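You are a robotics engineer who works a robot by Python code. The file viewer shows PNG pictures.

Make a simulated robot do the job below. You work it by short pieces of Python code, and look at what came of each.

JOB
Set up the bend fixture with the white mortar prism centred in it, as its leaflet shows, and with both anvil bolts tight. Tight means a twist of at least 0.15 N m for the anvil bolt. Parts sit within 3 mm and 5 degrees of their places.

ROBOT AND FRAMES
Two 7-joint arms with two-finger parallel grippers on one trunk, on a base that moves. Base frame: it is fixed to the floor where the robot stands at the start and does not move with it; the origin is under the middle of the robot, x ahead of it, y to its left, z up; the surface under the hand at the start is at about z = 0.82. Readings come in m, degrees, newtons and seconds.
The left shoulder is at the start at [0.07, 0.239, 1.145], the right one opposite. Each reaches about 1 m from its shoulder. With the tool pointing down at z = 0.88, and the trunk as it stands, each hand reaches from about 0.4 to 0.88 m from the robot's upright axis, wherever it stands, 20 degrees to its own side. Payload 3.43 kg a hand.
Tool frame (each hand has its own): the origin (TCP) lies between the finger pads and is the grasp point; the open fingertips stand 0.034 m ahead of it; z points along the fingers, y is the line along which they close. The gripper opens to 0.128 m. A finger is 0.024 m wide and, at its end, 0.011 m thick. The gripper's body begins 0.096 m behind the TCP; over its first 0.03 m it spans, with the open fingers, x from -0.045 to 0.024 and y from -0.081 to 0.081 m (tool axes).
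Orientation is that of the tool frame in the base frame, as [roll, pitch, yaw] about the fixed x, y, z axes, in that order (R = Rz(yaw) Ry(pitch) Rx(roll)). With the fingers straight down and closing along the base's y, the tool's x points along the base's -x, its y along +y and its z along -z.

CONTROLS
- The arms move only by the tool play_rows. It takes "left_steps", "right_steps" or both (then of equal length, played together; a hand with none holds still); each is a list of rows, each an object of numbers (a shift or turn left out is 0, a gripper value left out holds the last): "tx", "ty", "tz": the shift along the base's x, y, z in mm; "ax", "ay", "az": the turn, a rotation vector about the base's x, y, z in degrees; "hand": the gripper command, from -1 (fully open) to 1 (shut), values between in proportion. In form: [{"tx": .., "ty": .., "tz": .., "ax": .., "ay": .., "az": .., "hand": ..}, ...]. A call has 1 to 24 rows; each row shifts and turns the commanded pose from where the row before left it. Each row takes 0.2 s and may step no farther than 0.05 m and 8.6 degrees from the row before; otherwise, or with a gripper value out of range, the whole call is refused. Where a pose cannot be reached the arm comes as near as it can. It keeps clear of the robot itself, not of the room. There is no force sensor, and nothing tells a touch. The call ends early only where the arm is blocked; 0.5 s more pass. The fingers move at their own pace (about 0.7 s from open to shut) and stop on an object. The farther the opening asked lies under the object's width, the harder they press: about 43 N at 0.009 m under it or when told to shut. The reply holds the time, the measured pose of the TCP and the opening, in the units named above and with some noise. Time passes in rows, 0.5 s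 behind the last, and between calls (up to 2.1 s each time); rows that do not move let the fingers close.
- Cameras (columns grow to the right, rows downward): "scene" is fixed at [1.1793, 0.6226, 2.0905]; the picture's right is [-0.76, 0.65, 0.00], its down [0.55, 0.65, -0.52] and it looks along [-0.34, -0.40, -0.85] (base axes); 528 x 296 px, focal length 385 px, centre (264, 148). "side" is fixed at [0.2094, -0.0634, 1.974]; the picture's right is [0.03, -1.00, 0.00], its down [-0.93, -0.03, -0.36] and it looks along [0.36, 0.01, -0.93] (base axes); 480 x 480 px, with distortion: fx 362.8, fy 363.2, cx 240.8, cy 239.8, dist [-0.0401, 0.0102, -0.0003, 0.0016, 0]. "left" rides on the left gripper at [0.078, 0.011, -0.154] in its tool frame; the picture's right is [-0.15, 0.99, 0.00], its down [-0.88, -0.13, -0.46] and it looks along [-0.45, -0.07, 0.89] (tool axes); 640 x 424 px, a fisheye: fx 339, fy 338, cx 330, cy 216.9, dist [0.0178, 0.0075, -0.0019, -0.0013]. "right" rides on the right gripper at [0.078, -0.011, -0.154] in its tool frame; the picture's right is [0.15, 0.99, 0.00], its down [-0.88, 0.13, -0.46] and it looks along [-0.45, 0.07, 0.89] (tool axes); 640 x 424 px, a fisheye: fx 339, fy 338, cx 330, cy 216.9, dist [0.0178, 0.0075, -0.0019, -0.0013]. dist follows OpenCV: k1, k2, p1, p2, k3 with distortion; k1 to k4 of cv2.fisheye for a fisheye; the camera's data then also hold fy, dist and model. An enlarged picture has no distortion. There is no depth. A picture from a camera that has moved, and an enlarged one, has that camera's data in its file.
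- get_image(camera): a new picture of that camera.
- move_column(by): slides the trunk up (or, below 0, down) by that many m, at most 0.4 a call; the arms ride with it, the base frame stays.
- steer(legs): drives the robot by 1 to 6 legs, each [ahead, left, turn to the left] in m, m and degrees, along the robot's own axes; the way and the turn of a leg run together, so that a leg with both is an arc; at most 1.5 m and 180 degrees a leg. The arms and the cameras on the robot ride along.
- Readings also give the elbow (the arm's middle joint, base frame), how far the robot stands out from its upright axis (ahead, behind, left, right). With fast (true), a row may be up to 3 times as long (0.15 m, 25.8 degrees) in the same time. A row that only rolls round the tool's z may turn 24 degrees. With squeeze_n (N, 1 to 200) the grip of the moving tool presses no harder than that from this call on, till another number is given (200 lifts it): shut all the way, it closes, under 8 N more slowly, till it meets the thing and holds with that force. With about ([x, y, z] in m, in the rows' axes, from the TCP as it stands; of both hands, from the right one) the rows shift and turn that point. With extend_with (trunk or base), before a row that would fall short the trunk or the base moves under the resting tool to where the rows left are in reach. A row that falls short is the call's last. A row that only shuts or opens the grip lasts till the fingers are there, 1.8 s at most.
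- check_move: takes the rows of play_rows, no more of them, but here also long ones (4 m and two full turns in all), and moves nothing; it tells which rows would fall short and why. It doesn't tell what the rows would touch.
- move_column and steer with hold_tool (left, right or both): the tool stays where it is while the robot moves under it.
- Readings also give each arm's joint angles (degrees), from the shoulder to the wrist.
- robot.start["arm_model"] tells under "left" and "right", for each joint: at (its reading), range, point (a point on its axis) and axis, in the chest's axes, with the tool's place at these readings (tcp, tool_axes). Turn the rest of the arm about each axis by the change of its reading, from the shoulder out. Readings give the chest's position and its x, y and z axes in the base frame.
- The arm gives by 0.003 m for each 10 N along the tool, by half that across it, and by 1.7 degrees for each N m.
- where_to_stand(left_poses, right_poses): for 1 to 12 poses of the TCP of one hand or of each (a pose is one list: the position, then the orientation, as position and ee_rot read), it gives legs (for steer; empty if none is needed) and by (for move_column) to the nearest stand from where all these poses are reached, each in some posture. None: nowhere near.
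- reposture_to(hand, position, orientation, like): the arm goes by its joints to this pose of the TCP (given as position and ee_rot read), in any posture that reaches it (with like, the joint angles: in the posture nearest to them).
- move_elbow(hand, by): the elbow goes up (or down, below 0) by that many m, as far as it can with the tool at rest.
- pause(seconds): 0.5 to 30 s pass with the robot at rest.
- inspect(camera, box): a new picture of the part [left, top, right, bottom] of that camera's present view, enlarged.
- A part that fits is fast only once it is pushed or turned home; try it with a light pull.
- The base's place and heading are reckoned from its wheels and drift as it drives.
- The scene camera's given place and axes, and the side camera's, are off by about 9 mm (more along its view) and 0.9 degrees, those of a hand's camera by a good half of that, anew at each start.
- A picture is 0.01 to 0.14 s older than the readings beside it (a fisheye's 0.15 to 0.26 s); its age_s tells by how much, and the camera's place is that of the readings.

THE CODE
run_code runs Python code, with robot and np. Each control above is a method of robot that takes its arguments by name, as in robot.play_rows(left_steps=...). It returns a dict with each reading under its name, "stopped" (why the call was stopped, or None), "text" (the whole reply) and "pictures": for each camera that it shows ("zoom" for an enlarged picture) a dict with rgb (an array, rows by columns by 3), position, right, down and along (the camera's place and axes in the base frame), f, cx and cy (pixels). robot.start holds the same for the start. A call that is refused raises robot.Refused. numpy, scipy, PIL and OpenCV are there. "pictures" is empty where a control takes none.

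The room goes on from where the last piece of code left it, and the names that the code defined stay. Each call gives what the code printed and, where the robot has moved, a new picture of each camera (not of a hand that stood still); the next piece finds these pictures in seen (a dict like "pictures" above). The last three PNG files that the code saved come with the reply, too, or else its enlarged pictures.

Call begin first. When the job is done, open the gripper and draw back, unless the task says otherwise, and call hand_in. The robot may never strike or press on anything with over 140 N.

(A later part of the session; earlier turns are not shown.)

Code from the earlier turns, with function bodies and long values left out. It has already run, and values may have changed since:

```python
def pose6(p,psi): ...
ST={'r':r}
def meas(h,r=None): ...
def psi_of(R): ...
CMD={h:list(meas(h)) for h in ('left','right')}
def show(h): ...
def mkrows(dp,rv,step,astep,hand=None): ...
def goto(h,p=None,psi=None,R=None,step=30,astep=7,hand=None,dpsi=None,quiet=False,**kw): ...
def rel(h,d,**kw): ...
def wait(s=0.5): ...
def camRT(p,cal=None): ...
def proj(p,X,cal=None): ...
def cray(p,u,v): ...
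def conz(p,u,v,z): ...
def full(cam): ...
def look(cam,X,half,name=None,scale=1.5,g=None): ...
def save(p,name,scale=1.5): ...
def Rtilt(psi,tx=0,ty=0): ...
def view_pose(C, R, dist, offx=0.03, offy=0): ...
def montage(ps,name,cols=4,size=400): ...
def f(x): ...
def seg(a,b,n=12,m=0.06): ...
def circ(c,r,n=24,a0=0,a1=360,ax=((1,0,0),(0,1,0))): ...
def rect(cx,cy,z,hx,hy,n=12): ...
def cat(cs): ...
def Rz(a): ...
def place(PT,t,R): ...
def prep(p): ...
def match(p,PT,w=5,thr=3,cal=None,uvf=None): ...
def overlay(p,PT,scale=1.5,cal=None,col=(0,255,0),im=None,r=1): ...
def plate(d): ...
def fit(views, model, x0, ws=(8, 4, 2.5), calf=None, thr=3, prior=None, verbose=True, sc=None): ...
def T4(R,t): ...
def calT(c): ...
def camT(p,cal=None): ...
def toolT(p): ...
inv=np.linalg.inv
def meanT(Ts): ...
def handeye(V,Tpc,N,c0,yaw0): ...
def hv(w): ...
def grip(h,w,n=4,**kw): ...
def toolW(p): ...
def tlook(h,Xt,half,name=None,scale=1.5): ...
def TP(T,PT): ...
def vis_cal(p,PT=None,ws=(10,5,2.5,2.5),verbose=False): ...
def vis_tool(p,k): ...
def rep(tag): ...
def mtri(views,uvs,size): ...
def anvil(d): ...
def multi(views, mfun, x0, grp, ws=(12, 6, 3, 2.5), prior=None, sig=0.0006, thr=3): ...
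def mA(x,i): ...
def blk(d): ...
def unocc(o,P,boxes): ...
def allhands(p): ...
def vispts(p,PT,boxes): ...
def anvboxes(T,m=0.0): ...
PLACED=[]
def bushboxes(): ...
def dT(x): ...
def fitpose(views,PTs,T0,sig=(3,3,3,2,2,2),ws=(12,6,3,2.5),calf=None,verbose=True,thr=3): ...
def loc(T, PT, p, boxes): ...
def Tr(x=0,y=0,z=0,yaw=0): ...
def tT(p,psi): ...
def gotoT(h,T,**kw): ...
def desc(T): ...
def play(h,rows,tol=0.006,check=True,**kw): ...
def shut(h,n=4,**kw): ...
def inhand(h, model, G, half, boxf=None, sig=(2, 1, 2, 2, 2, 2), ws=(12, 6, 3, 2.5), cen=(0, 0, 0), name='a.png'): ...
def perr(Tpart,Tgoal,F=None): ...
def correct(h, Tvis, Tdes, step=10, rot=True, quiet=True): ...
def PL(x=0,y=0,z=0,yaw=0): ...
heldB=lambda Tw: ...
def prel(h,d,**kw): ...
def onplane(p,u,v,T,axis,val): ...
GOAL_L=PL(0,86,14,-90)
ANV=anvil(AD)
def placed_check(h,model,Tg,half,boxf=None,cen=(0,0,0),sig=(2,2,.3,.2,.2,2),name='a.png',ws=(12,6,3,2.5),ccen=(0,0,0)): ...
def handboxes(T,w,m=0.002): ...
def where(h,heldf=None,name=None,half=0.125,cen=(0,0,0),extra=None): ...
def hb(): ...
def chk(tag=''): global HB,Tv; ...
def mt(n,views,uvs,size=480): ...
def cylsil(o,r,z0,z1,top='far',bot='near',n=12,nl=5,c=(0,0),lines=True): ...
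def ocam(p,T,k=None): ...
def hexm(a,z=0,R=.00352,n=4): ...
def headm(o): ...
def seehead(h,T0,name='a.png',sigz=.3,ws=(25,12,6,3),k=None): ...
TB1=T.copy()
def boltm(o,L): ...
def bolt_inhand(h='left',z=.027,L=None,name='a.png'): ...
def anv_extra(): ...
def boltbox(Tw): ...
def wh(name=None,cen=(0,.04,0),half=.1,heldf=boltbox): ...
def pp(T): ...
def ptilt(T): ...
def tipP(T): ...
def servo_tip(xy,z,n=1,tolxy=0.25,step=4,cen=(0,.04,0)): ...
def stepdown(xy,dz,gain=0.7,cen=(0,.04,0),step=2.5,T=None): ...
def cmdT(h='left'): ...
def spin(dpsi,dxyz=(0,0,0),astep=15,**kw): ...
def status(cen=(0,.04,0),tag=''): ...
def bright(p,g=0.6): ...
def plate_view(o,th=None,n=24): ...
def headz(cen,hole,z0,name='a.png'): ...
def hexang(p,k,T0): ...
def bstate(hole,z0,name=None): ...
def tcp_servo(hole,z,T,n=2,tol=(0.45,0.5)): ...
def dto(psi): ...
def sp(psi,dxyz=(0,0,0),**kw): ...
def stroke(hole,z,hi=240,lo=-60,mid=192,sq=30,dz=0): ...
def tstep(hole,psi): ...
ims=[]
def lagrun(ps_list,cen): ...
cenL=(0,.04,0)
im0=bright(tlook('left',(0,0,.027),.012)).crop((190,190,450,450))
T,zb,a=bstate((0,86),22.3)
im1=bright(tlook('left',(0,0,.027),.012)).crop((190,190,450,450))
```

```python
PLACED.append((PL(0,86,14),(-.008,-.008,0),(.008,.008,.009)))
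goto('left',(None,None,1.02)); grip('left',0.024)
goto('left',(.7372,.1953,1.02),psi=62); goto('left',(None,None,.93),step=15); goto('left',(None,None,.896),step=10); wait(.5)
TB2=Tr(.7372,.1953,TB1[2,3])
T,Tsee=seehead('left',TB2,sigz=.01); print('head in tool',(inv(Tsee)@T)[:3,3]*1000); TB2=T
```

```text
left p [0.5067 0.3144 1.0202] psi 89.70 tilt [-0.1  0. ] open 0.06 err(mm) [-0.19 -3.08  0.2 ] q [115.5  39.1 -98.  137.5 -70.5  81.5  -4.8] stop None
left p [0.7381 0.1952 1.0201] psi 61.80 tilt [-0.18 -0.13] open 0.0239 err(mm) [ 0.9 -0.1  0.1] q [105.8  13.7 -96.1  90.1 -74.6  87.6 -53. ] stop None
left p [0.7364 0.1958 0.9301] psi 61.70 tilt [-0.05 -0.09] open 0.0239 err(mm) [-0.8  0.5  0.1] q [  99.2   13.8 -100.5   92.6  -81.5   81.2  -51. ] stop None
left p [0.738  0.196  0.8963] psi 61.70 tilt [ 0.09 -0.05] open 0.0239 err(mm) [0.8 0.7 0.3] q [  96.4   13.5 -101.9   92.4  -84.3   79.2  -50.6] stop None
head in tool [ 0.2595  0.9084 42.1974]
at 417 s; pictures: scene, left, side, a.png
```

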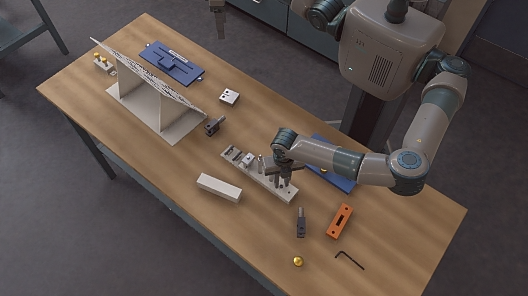

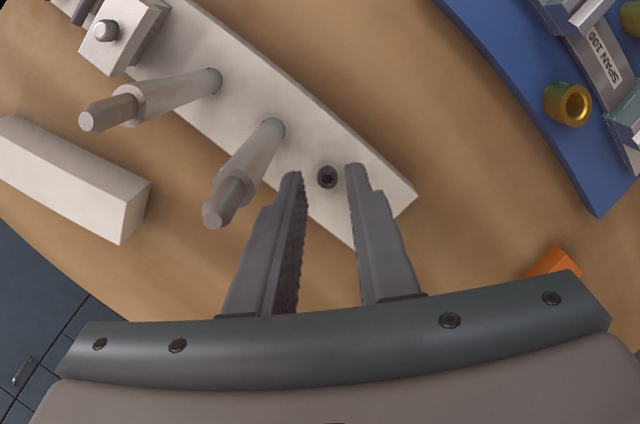

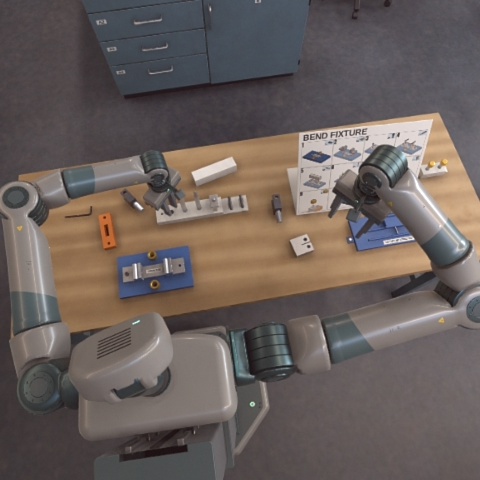

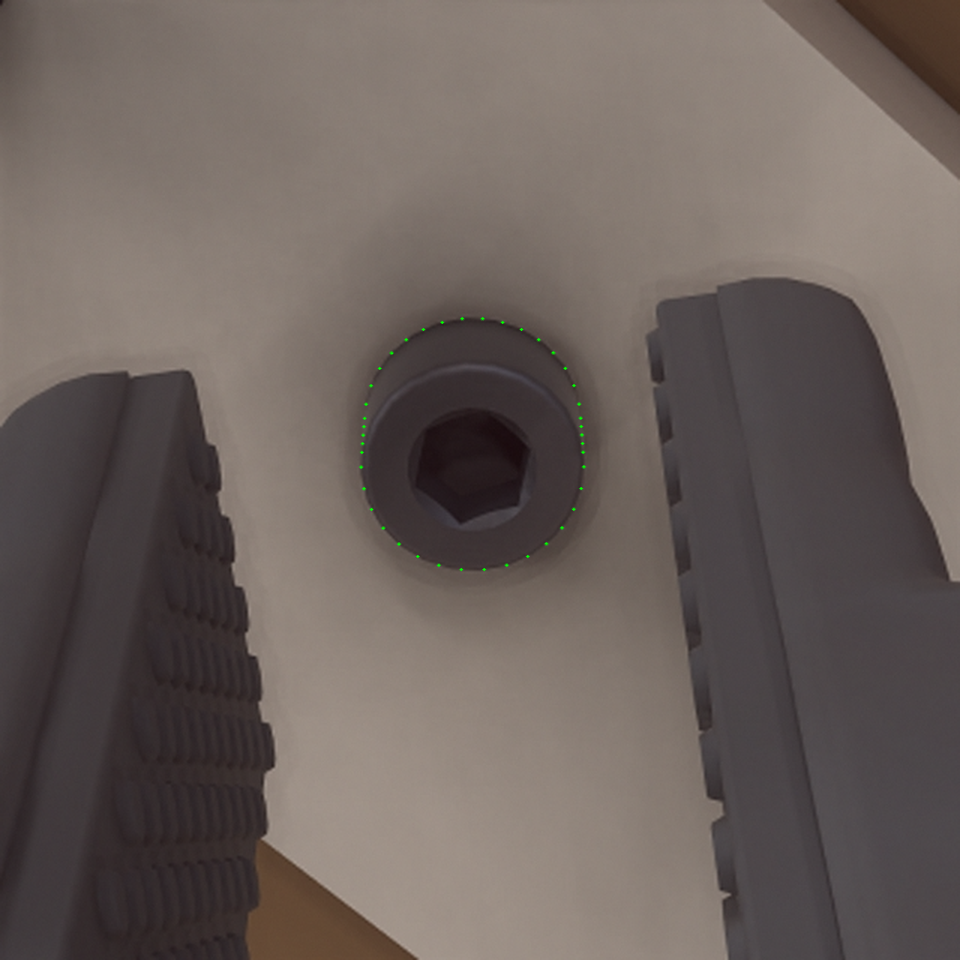

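```python
TB2[2,3]=0.8542
T,Tsee=seehead('left',TB2,sigz=.01,name=None)
correct('left',Tsee,tT(T[:3,3]+[0,0,.032],62),step=5,rot=False); wait(.5)
for zt in (.0285,.0268):
    T,Tsee=seehead('left',TB2,sigz=.01,name=None); print('head in tool',(inv(Tsee)@T)[:3,3]*1000)
    d=T[:3,3]-Tsee[:3,3]; goto('left',np.r_[CMD['left'][0][:2]+0.7*d[:2],.8542+zt],step=3,quiet=True); wait(.5)
T,Tsee=seehead('left',TB2,sigz=.01,name=None); print('head in tool',(inv(Tsee)@T)[:3,3]*1000)
shut('left',squeeze_n=30); show('left')
rel('left',(0,0,30),step=4); rel('left',(0,0,30),step=15); wait(.5)
hd,tip=bolt_inhand(z=.0265,L=.018)
```

```text
head in tool [ 0.2861  0.1266 32.0246]
head in tool [ 0.2443 -0.1839 28.0934]
head in tool [-1.0188 -0.9141 28.2342]
left p [0.7363 0.1951 0.8816] psi 61.70 tilt [-0.09  0.05] open 0.012 err(mm) [0.22 0.18 0.6 ] q [  95.3   13.4 -102.5   92.5  -85.3   78.5  -50.2] stop None
left p [0.7391 0.1938 0.9139] psi 61.70 tilt [-0.14 -0.04] open 0.012 err(mm) [ 3.02 -1.12  2.9 ] q [  97.5   13.6 -100.8   92.3  -83.    80.7  -50.8] stop None
left p [0.7365 0.1926 0.9425] psi 61.70 tilt [-0.09  0.05] open 0.012 err(mm) [ 0.42 -2.32  1.5 ] q [ 99.6  13.7 -99.2  92.3 -80.9  82.7 -50.9] stop None
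head in tool [-0.1654  0.2736 26.5003] tip [-0.3578  0.5867 52.5004]
at 426 s; pictures: scene, left, side, a.png
```

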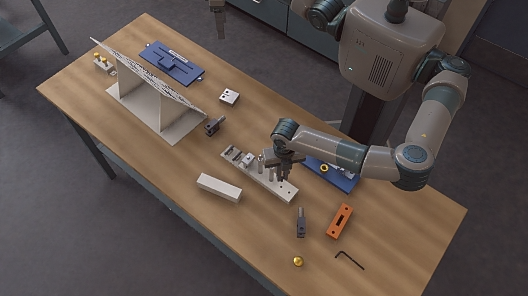

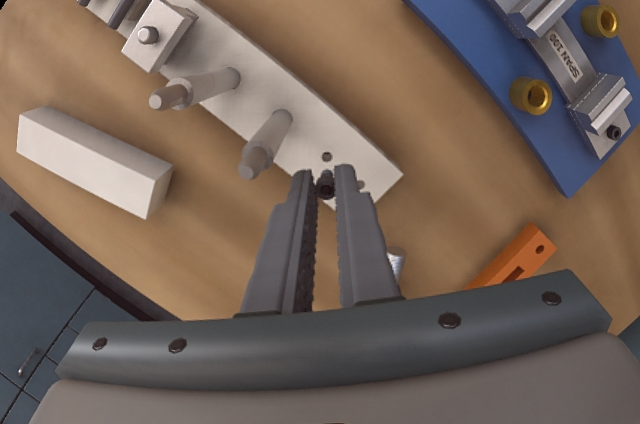

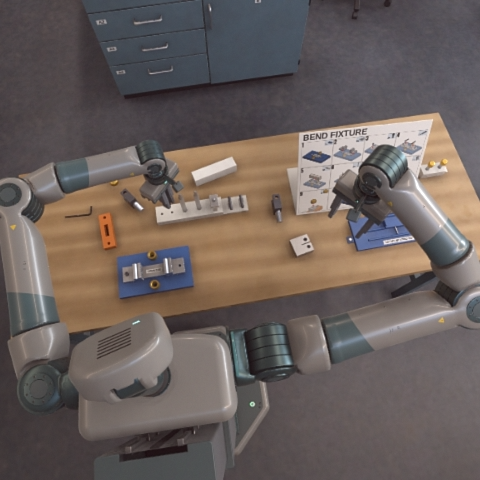

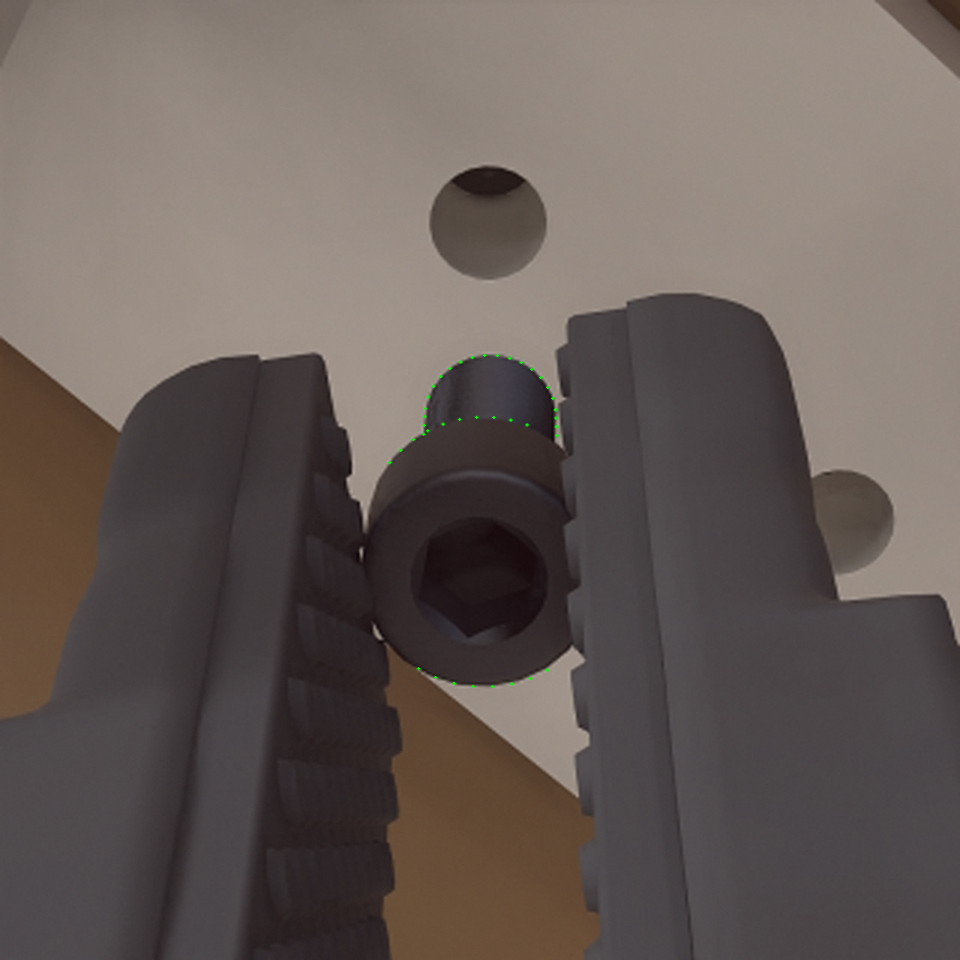

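```python
cenR=(0,-.04,0)
goto('left',(None,None,0.99))
H=PL(0,-86,14+53+12)[:3,3]
goto('left',np.r_[H[:2],0.98]); goto('left',dpsi=130,astep=20,quiet=True); goto('left',H,psi=192,step=15); ST['psi']=192; wait(.5)
T,s_=wh('b.png',cen=cenR); print(tipP(T),ptilt(T),s_)
T=stepdown((0.2,-85.9),tipP(T)[2]-20,gain=1,cen=cenR,T=T)
T=stepdown((0.2,-85.9),tipP(T)[2]-17.5,cen=cenR,T=T)
p=tlook('left',(0,0,.05),.02); bright(p).resize((960,960)).save('a.png')
```

```text
left p [0.7366 0.1937 0.991 ] psi 61.70 tilt [-0.22  0.01] open 0.012 err(mm) [ 0.52 -1.22  1.  ] q [103.   13.8 -96.6  91.4 -77.4  86.3 -51.8] stop None
left p [0.545  0.148  0.9807] psi 61.80 tilt [-0.22  0.01] open 0.012 err(mm) [ 2.07 -0.16  0.7 ] q [106.7  13.  -94.2 124.  -76.6  80.7 -18.9] stop None
left p [0.5442 0.1473 0.9213] psi -168.30 tilt [-0.12  0.08] open 0.012 err(mm) [ 1.27 -0.86  0.  ] q [ 114.2    8.6 -111.7  125.1  -79.    62.4  110.9] stop None
[  1.1685 -88.8016  26.6915] [-0.1144  0.1305] n 111 med|r| 0.10 px inl 0.95
tip [ -0.37 -85.37  20.26] tilt [-0.11  0.14] cmd-vis [-1.06  1.81 -0.45] n 110 med|r| 0.12 px inl 0.95
tip [  0.2  -85.38  17.9 ] tilt [-0.09  0.14] cmd-vis [-1.22  1.45 -0.85] n 108 med|r| 0.09 px inl 0.94
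at 436 s; pictures: scene, left, side, b.png, a.png
```

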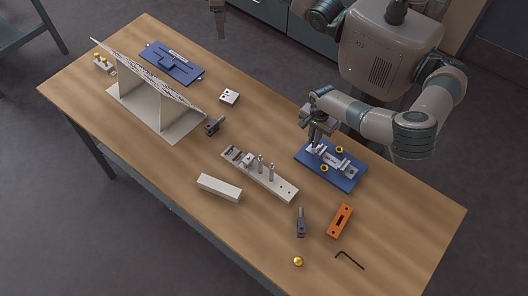

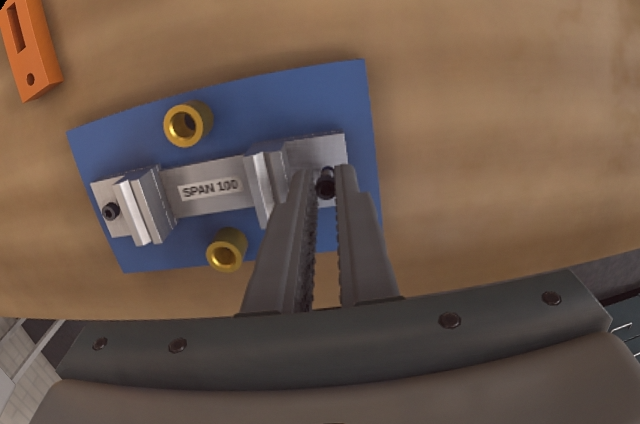

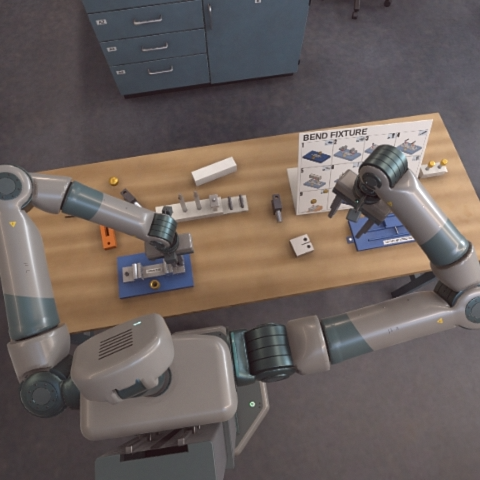

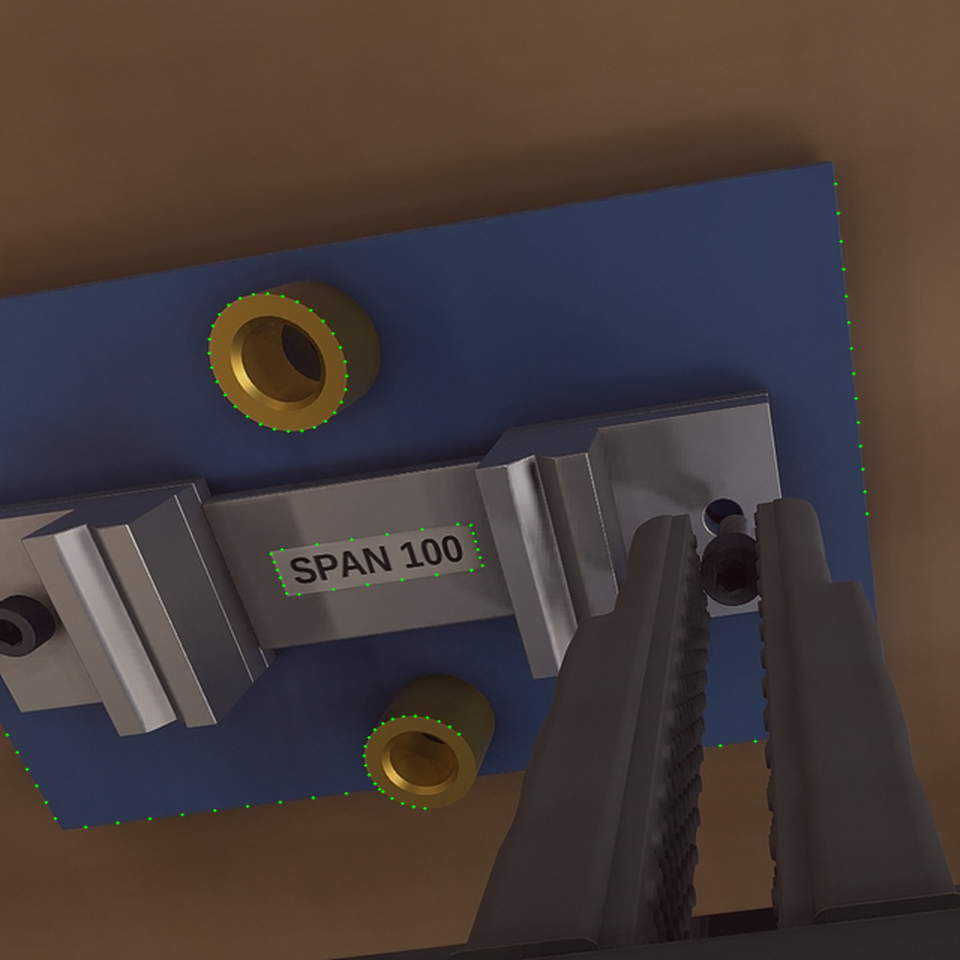

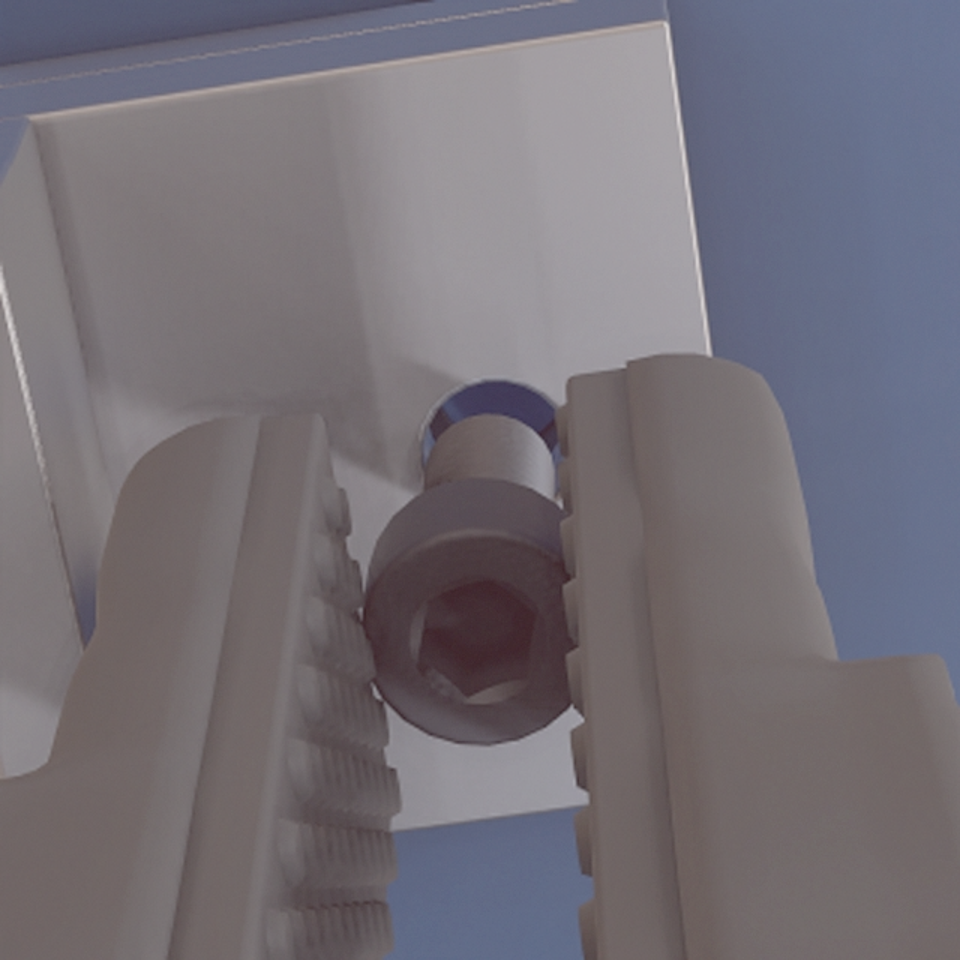

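```python
for dz in (2,3,4,3.5,2.5,1.5,1.3):
    T=stepdown((0.2,-85.85),dz,gain=.6,cen=cenR,T=T)
p=tlook('left',(0,0,.04),.02); bright(p).resize((960,960)).save('a.png')
```

```text
tip [  0.5  -85.52  16.07] tilt [-0.11  0.14] cmd-vis [-1.53  1.31 -1.02] n 109 med|r| 0.10 px inl 0.95
tip [  0.3  -86.29  13.24] tilt [-0.1   0.14] cmd-vis [-1.5   1.89 -1.2 ] n 111 med|r| 0.09 px inl 0.95
tip [ -0.58 -86.6    9.53] tilt [-0.11  0.12] cmd-vis [-0.69  2.45 -1.48] n 112 med|r| 0.09 px inl 0.97
tip [  0.15 -85.59   5.76] tilt [-0.09  0.12] cmd-vis [-0.94  1.88 -1.21] n 112 med|r| 0.09 px inl 0.96
tip [  0.2  -86.47   3.92] tilt [ 0.03 -0.04] cmd-vis [-0.85  2.45 -1.88] n 108 med|r| 0.09 px inl 0.94
tip [  0.27 -86.77   2.55] tilt [ 0.01 -0.06] cmd-vis [-0.93  3.11 -2.  ] n 111 med|r| 0.08 px inl 0.95
tip [  0.33 -86.84   2.52] tilt [ 0.04 -0.34] cmd-vis [-1.01  3.47 -3.27] n 107 med|r| 0.09 px inl 0.97
at 443 s; pictures: scene, left, side, a.png
```

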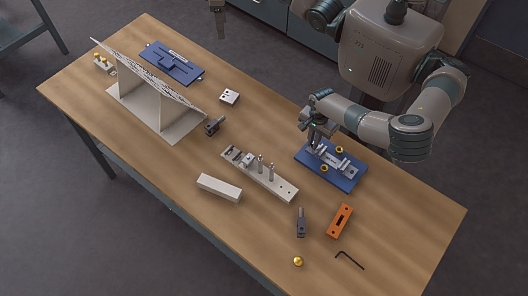

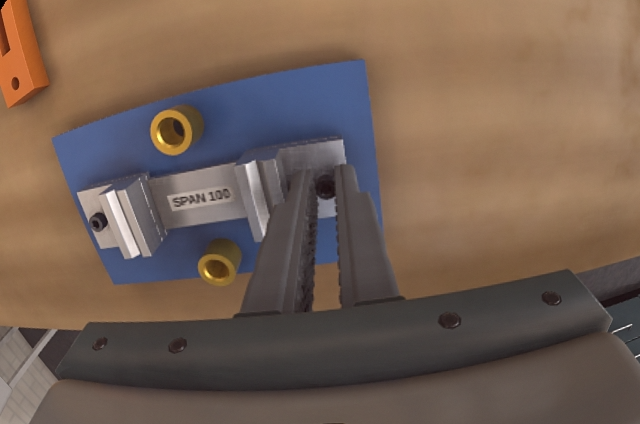

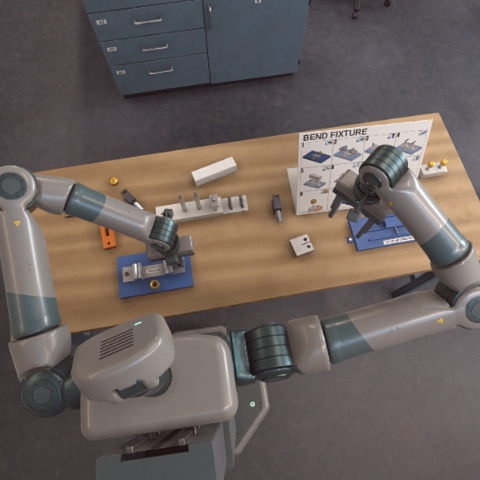

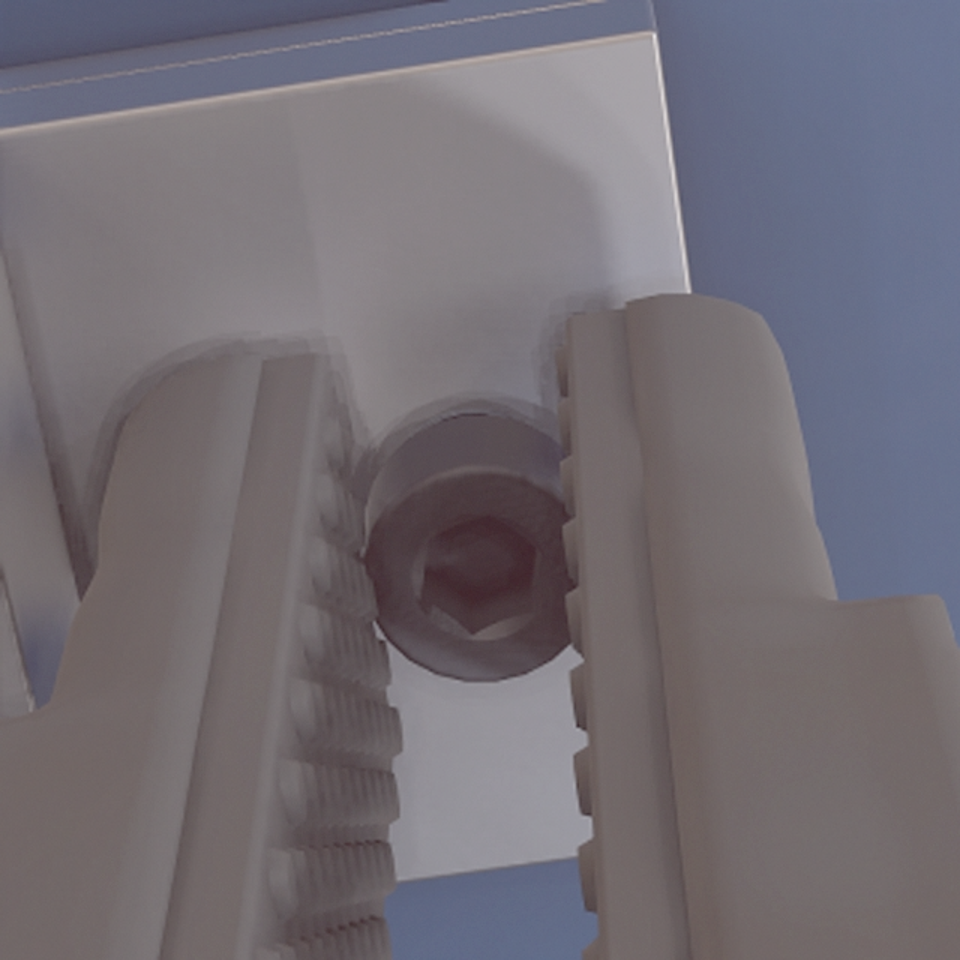

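```python
tip=np.array([0,0,.053])
prel('left',(0,-1.0,0)); T,zb,a=bstate((0,-86),27.4,'a.png')
sp(232,astep=12); status(cenR)
for ps in (135,35,-62):
    sp(ps,(0,0,-.33),astep=12); T,zb,a=bstate((0,-86),27)
print(ST['r']['left_joint angles'])
grip('left',0.0165); sp(90,(0,0,1.0),astep=22); T,zb,a=bstate((0,-86),26.4,'b.png')
```

```text
psi -168.33 cmdpsi -168.00 tip [  0.63 -86.18   2.  ] tilt [-0.01 -0.12] cmd-vis [-1.    2.6  -3.25] read-vis [-1.   0.3  0.7] open 0.0119 n 111 med|r| 0.10 px inl 0.94
head top z [ -0.   -86.    27.06]
   hex 50.0 q 1.19
 psi -128.17 cmdpsi -128.00 tip [  0.52 -85.84   1.47] tilt [ 0.01 -0.15] cmd-vis [-0.87  2.24 -2.72] read-vis [ 0.4 -0.5  1.1] open 0.0107 n 128 med|r| 0.12 px inl 0.99
 psi 134.92 cmdpsi 135.00 tip [  0.27 -86.71   1.19] tilt [ 0.2  -0.51] cmd-vis [-0.45  2.77 -2.77] read-vis [-1.2 -0.4 -1.4] open 0.0107 n 81 med|r| 0.06 px inl 1.00
head top z [ -0.   -86.    26.35]
   hex 5.5 q 1.24
 psi 34.91 cmdpsi 35.00 tip [ -0.48 -86.26   0.55] tilt [-0.29 -0.48] cmd-vis [-0.15  2.34 -2.46] read-vis [0.3 1.5 0.8] open 0.0107 n 84 med|r| 0.12 px inl 0.99
head top z [ -0.   -86.    26.32]
   hex 23.5 q 1.28
 psi -62.40 cmdpsi -62.00 tip [ -0.18 -85.54   0.61] tilt [-0.25  0.12] cmd-vis [-0.4   2.18 -2.85] read-vis [ 0.6 -1.2 -0.5] open 0.0107 n 128 med|r| 0.14 px inl 0.98
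head top z [ -0.   -86.    27.46]
   hex 50.5 q 1.09
[103.2, 10.8, -105.9, 125.4, -86.8, 71.7, -140.1]
 psi 89.69 cmdpsi 90.00 tip [  0.76 -85.28   1.69] tilt [ 0.06 -0.55] cmd-vis [-1.06  1.3  -2.93] read-vis [-1.2  0.  -0.9] open 0.0168 n 63 med|r| 0.06 px inl 1.00
head top z [  0.07 -86.    26.21]
   hex 48.5 q 1.29
at 458 s; pictures: scene, left, side, a.png, b.png
```

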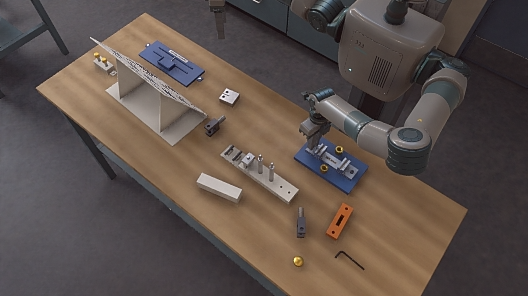

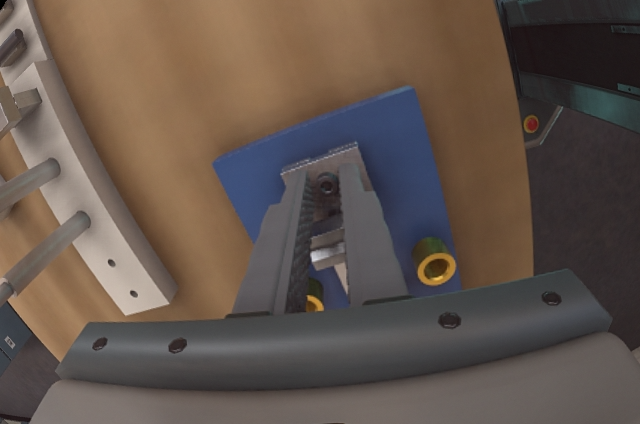

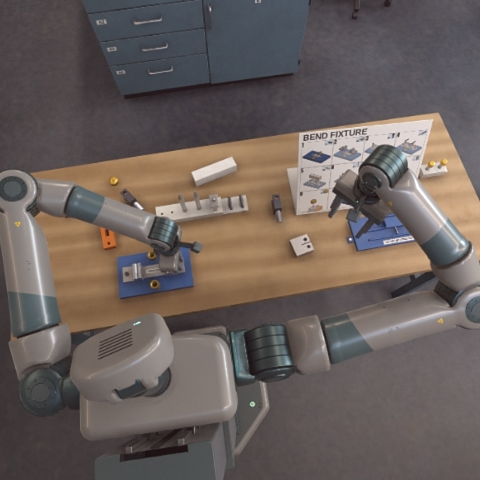

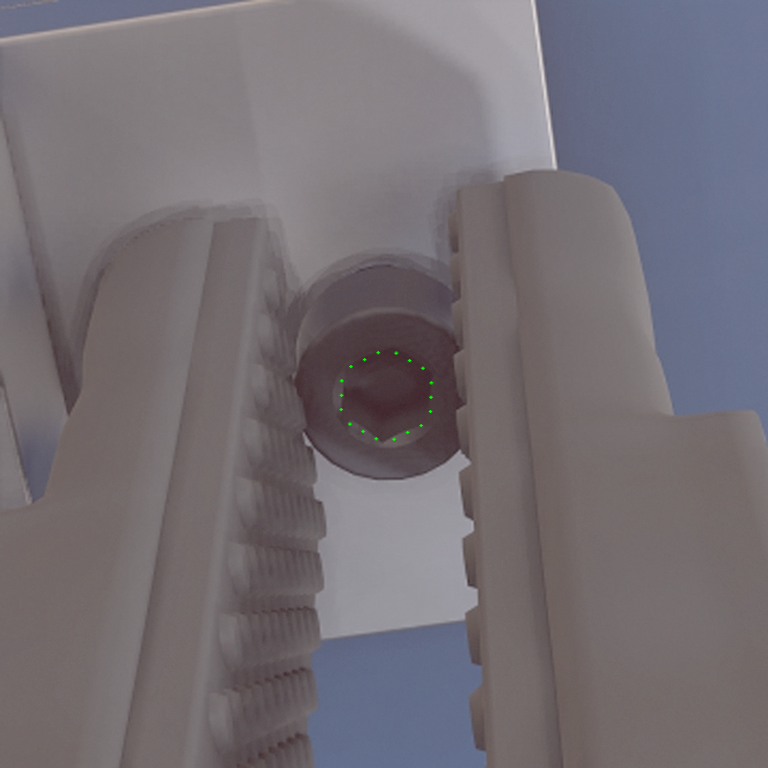

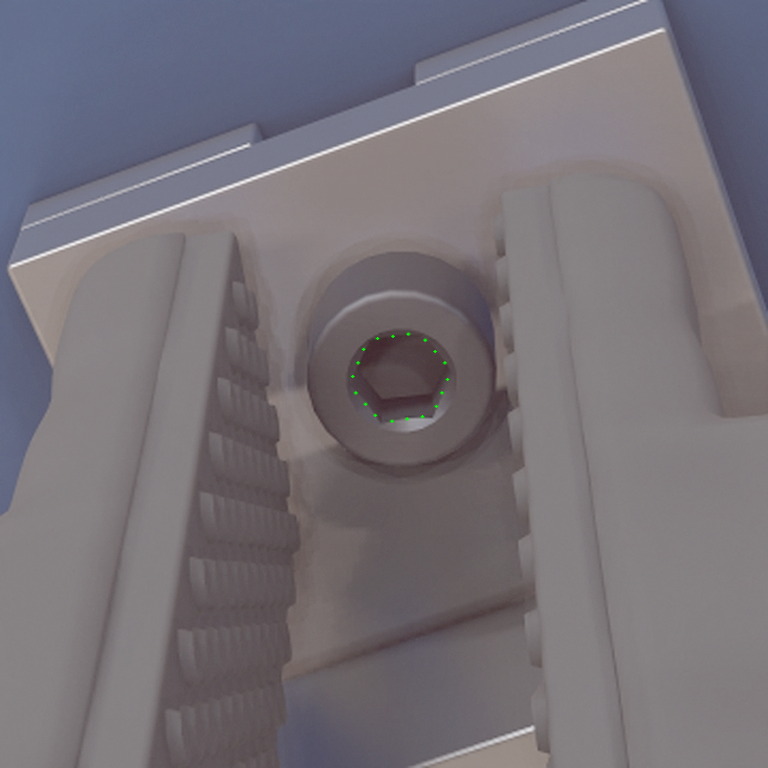

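```python
zb=26.2
def stroke(hole,z,hi=235,lo=-65,mid=192,sq=30,dz=0):
    sp(mid,astep=22); T,z,a=bstate(hole,z)
    tcp_servo(hole,max(z+26,49.6+(hi-lo)/288),T)
    sp(hi,astep=16); shut('left',n=3,squeeze_n=sq)
    sp(lo,(0,0,dz),astep=15); show('left')
    grip('left',0.0165); sp(90,(0,0,.3),astep=22)
    return bstate(hole,z-(hi-lo)/288,'a.png')
for i in range(3): T,zb,a=stroke((0,-86),zb,dz=-.7)
```

```text
psi -168.46 cmdpsi -168.00 tip [  0.64 -85.47   0.16] tilt [-0.17  0.12] cmd-vis [-1.15  2.11 -1.4 ] read-vis [-0.8  0.7  0.7] open 0.0168 n 107 med|r| 0.10 px inl 0.93
head top z [ -0.   -86.    25.92]
   hex 50.0 q 1.20
   left to go [ 0.15 -0.38  0.32]
left p [0.5417 0.1493 0.8953] psi -65.30 tilt [-0.27  0.1 ] open 0.0108 err(mm) [-0.29 -0.38  3.38] q [ 102.9   10.8 -105.7  125.3  -86.8   72.  -143. ] stop None
 psi 89.79 cmdpsi 90.00 tip [  0.5  -85.85  -0.49] tilt [ 0.03 -0.43] cmd-vis [-1.08  1.13 -2.59] read-vis [-1.3  1.3  0.6] open 0.0169 n 62 med|r| 0.06 px inl 0.98
head top z [  0.07 -86.    25.25]
   hex 45.5 q 1.28
 psi -168.32 cmdpsi -168.00 tip [  0.58 -86.26  -0.67] tilt [-0.28  0.21] cmd-vis [-1.43  2.14 -2.41] read-vis [-1.6  0.9  0.5] open 0.0169 n 109 med|r| 0.09 px inl 0.94
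head top z [ -0.   -86.08  25.1 ]
   hex 49.0 q 1.15
   left to go [-0.27  0.5  -0.05]
left p [0.5428 0.1482 0.8952] psi -65.50 tilt [-0.08  0.18] open 0.0108 err(mm) [ 0.81 -1.44  4.57] q [ 103.1   10.7 -106.   125.5  -87.1   71.6 -142.9] stop None
 psi 89.78 cmdpsi 90.00 tip [  0.58 -86.08  -1.07] tilt [-0.19 -0.38] cmd-vis [-1.37  1.37 -3.3 ] read-vis [-0.1 -0.9  0.3] open 0.0168 n 61 med|r| 0.06 px inl 1.00
head top z [ -0.   -86.    23.84]
   hex 44.5 q 1.25
 psi -168.16 cmdpsi -168.00 tip [ -0.55 -85.97  -1.16] tilt [-0.07  0.17] cmd-vis [-0.12  1.78 -3.21] read-vis [-0.5  0.5  0.6] open 0.0168 n 108 med|r| 0.10 px inl 0.97
head top z [  0.   -86.    23.74]
   hex 49.5 q 1.22
   left to go [1.05 1.25 0.57]
left p [0.5432 0.1486 0.8923] psi -65.40 tilt [-0.26  0.32] open 0.0108 err(mm) [ 0.95 -0.46  3.01] q [ 102.7   10.4 -106.1  125.1  -87.2   71.8 -142.9] stop None
 psi 89.84 cmdpsi 90.00 tip [ -0.16 -86.09  -1.81] tilt [ 0.08 -0.26] cmd-vis [-0.24  0.88 -3.9 ] read-vis [-0.6 -0.3 -0.1] open 0.0166 n 60 med|r| 0.06 px inl 1.00
head top z [  0.08 -86.    22.81]
   hex 44.5 q 1.30
at 504 s; pictures: scene, left, side, a.png
```

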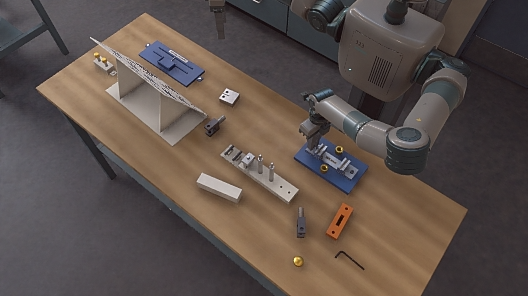

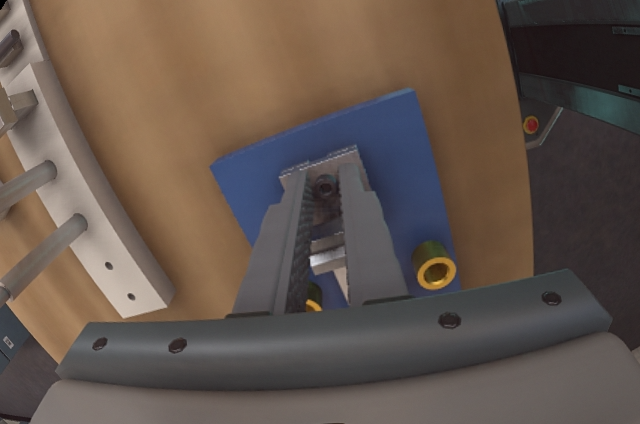

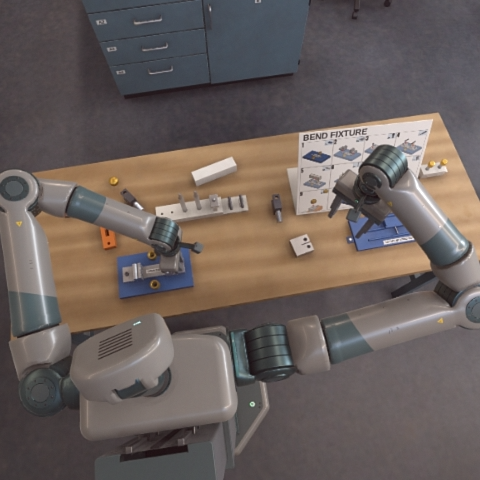

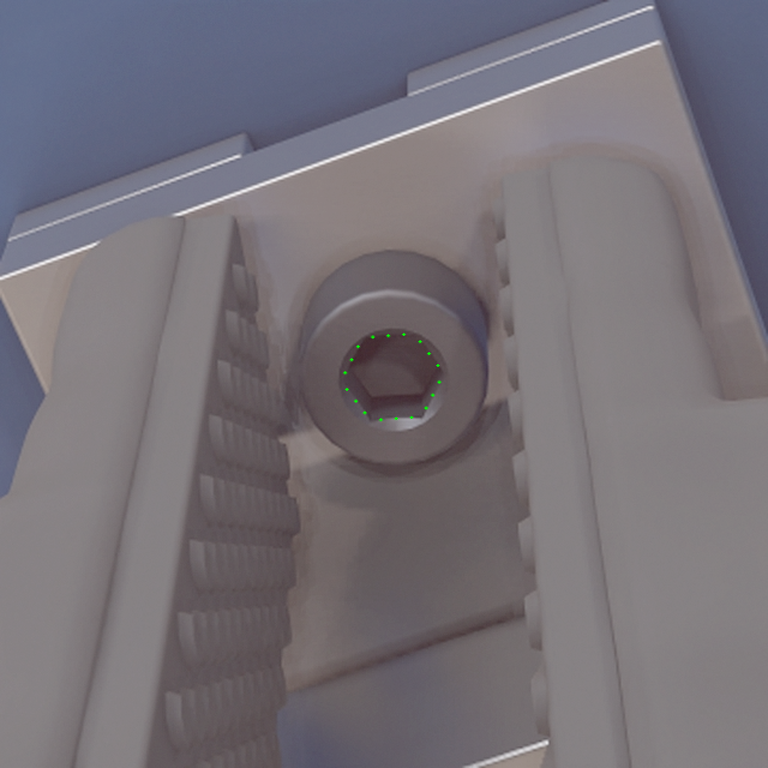

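```python
sp(192,astep=22); T,zb,a=bstate((0,-86),22.8); T=tcp_servo((0,-86),49.6,T,n=3)
sp(235,astep=16); shut('left',n=3,squeeze_n=200)
ims=[];out=[]
for ps in range(235,-66,-20):
    sp(ps,astep=5); wait(.5); p=tlook('left',(0,0,.027),.012)
    out.append((ps,round((psi_of(toolW(p)[:3,:3])-psi_of(CMD['left'][1])+180)%360-180,2),ST['r']['left_opening']*1000))
    ims.append(bright(p).crop((200,200,440,440)))
print(np.array(out)); montage(ims,'a.png',4,330)
```

```text
psi -168.11 cmdpsi -168.00 tip [ -0.02 -86.6   -2.18] tilt [0.12 0.1 ] cmd-vis [-0.35  1.72 -3.53] read-vis [-1.   0.5  0.9] open 0.0166 n 109 med|r| 0.10 px inl 0.98
head top z [  0.   -86.    22.79]
   hex 47.5 q 1.23
   left to go [0.21 0.2  0.34]
[[235.     0.09  11.5 ]
 [215.    -0.12  11.5 ]
 [195.    -0.21  11.5 ]
 [175.    -0.14  11.5 ]
 [155.    -0.14  11.5 ]
 [135.    -0.03  11.5 ]
 [115.    -0.34  11.5 ]
 [ 95.    -0.03  11.5 ]
 [ 75.    -0.07  11.5 ]
 [ 55.    -0.17  10.4 ]
 [ 35.    -0.28  10.3 ]
 [ 15.     0.11  10.3 ]
 [ -5.    -0.09  10.3 ]
 [-25.    -0.4   10.4 ]
 [-45.    -0.    10.4 ]
 [-65.    -0.25  10.5 ]]
at 537 s; pictures: scene, left, side, a.png
```

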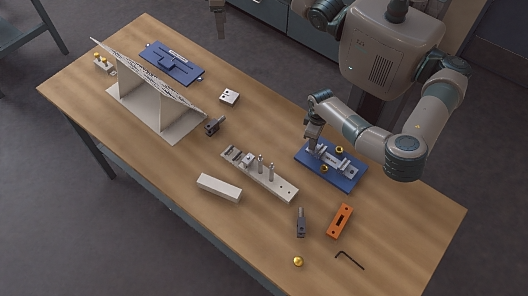

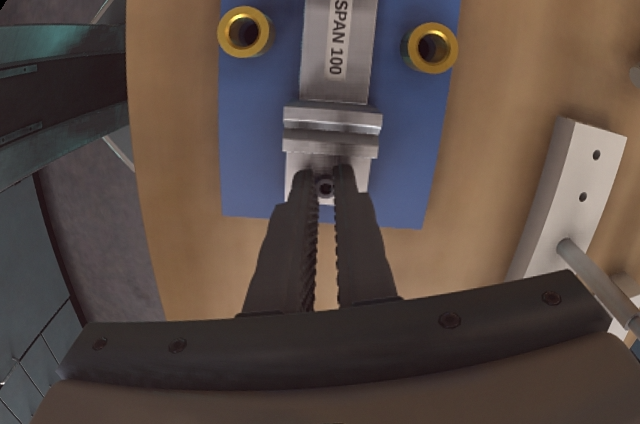

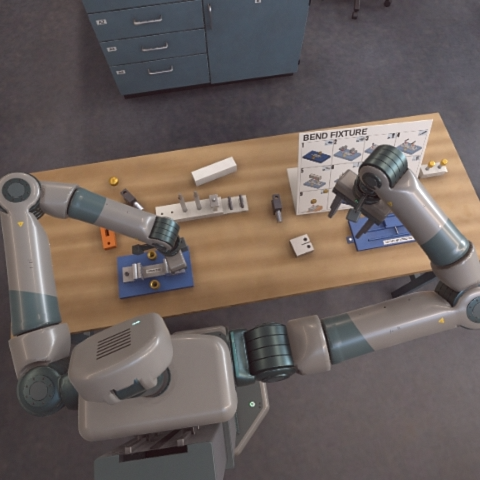

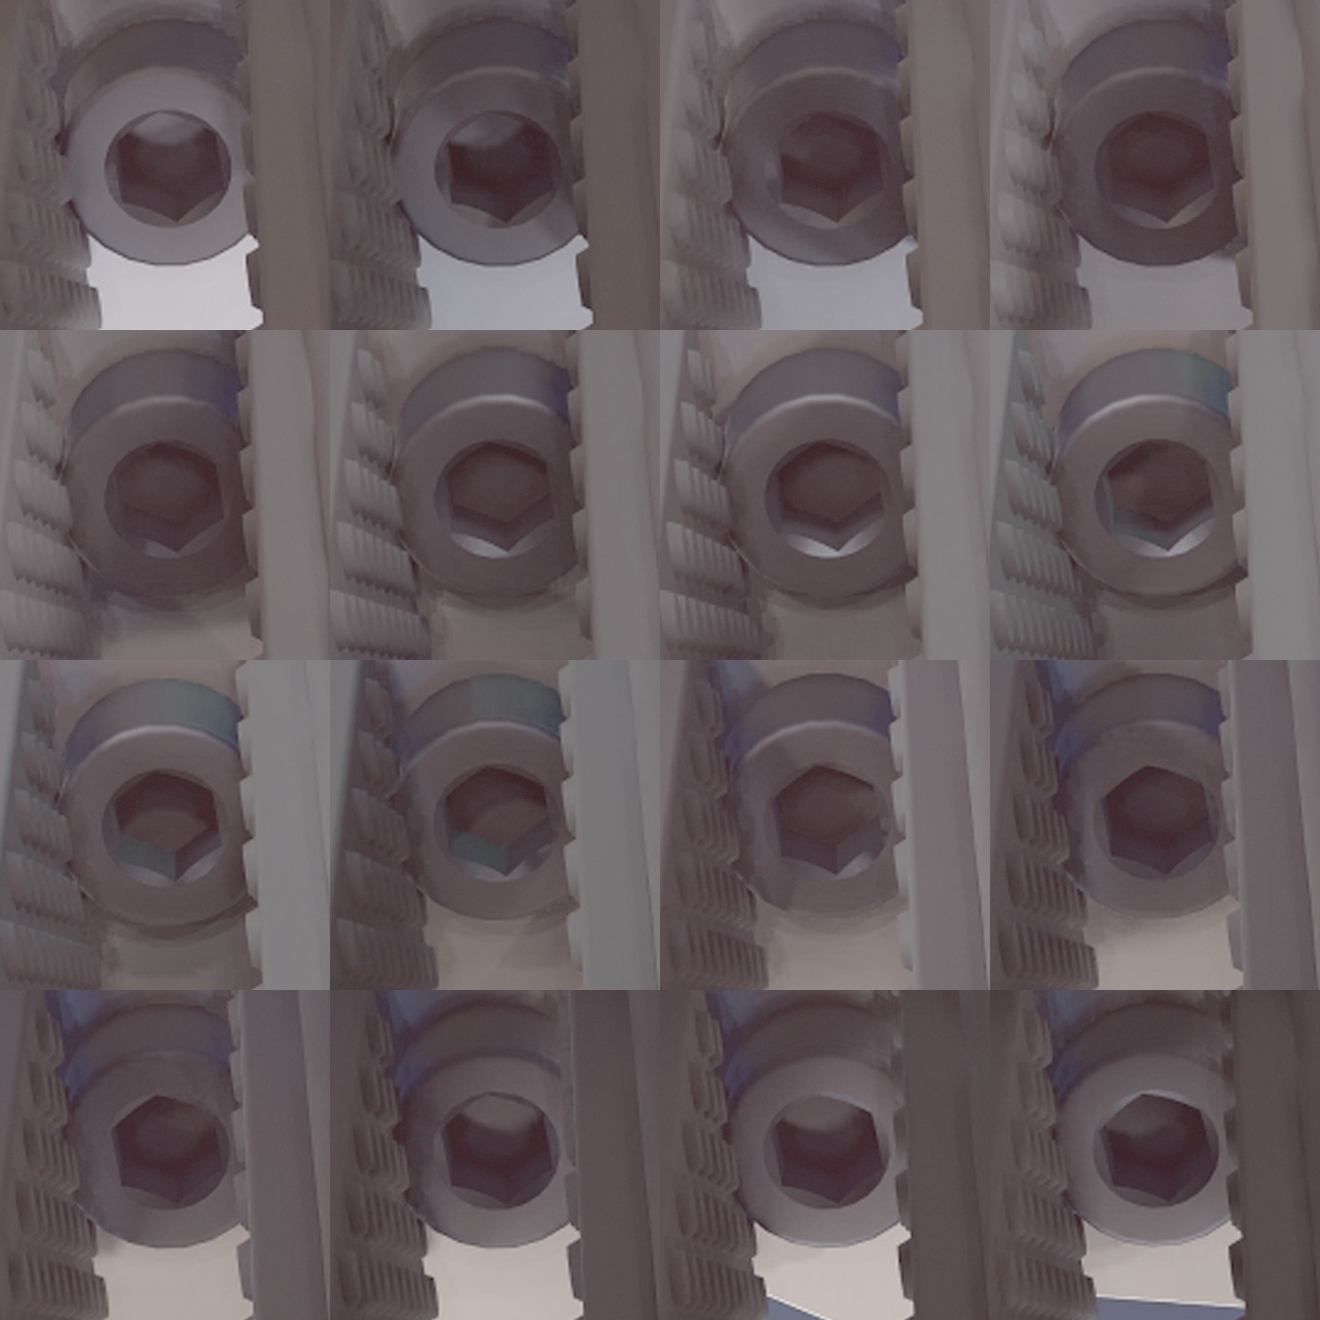

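```python
grip('left',0.0165); sp(192,astep=22); T,zb,a=bstate((0,-86),22.3); T=tcp_servo((0,-86),49.2,T,n=3)
sp(175,astep=16); shut('left',n=3,squeeze_n=200)
ims=[];out=[]
for ps in range(175,15,-10):
    sp(ps,astep=5); wait(.5); p=tlook('left',(0,0,.027),.012)
    out.append((ps,round((psi_of(toolW(p)[:3,:3])-psi_of(CMD['left'][1])+180)%360-180,2),ST['r']['left_opening']*1000))
    ims.append(bright(p).crop((200,200,440,440)))
print(np.array(out)); montage(ims,'a.png',4,330)
```

```text
psi -168.13 cmdpsi -168.00 tip [  0.24 -86.21  -3.73] tilt [0.01 0.3 ] cmd-vis [-0.65  2.05 -3.02] read-vis [-0.8 -0.9  0. ] open 0.0167 n 111 med|r| 0.09 px inl 0.94
head top z [ -0.   -86.15  22.22]
   hex 51.5 q 1.10
   left to go [-0.23  0.33 -0.07]
[[175.    -0.1   10.4 ]
 [165.     0.35  10.5 ]
 [155.     0.03  11.3 ]
 [145.     0.24  11.5 ]
 [135.     0.09  11.8 ]
 [125.    -0.2   11.7 ]
 [115.    -0.09  11.2 ]
 [105.    -0.11  10.4 ]
 [ 95.     0.2   10.7 ]
 [ 85.     0.18  11.4 ]
 [ 75.     0.19  11.9 ]
 [ 65.    -0.05  11.9 ]
 [ 55.     0.02  11.6 ]
 [ 45.     0.01  11.2 ]
 [ 35.     0.06  11.1 ]
 [ 25.     0.09  11.2 ]]
at 565 s; pictures: scene, left, side, a.png
```

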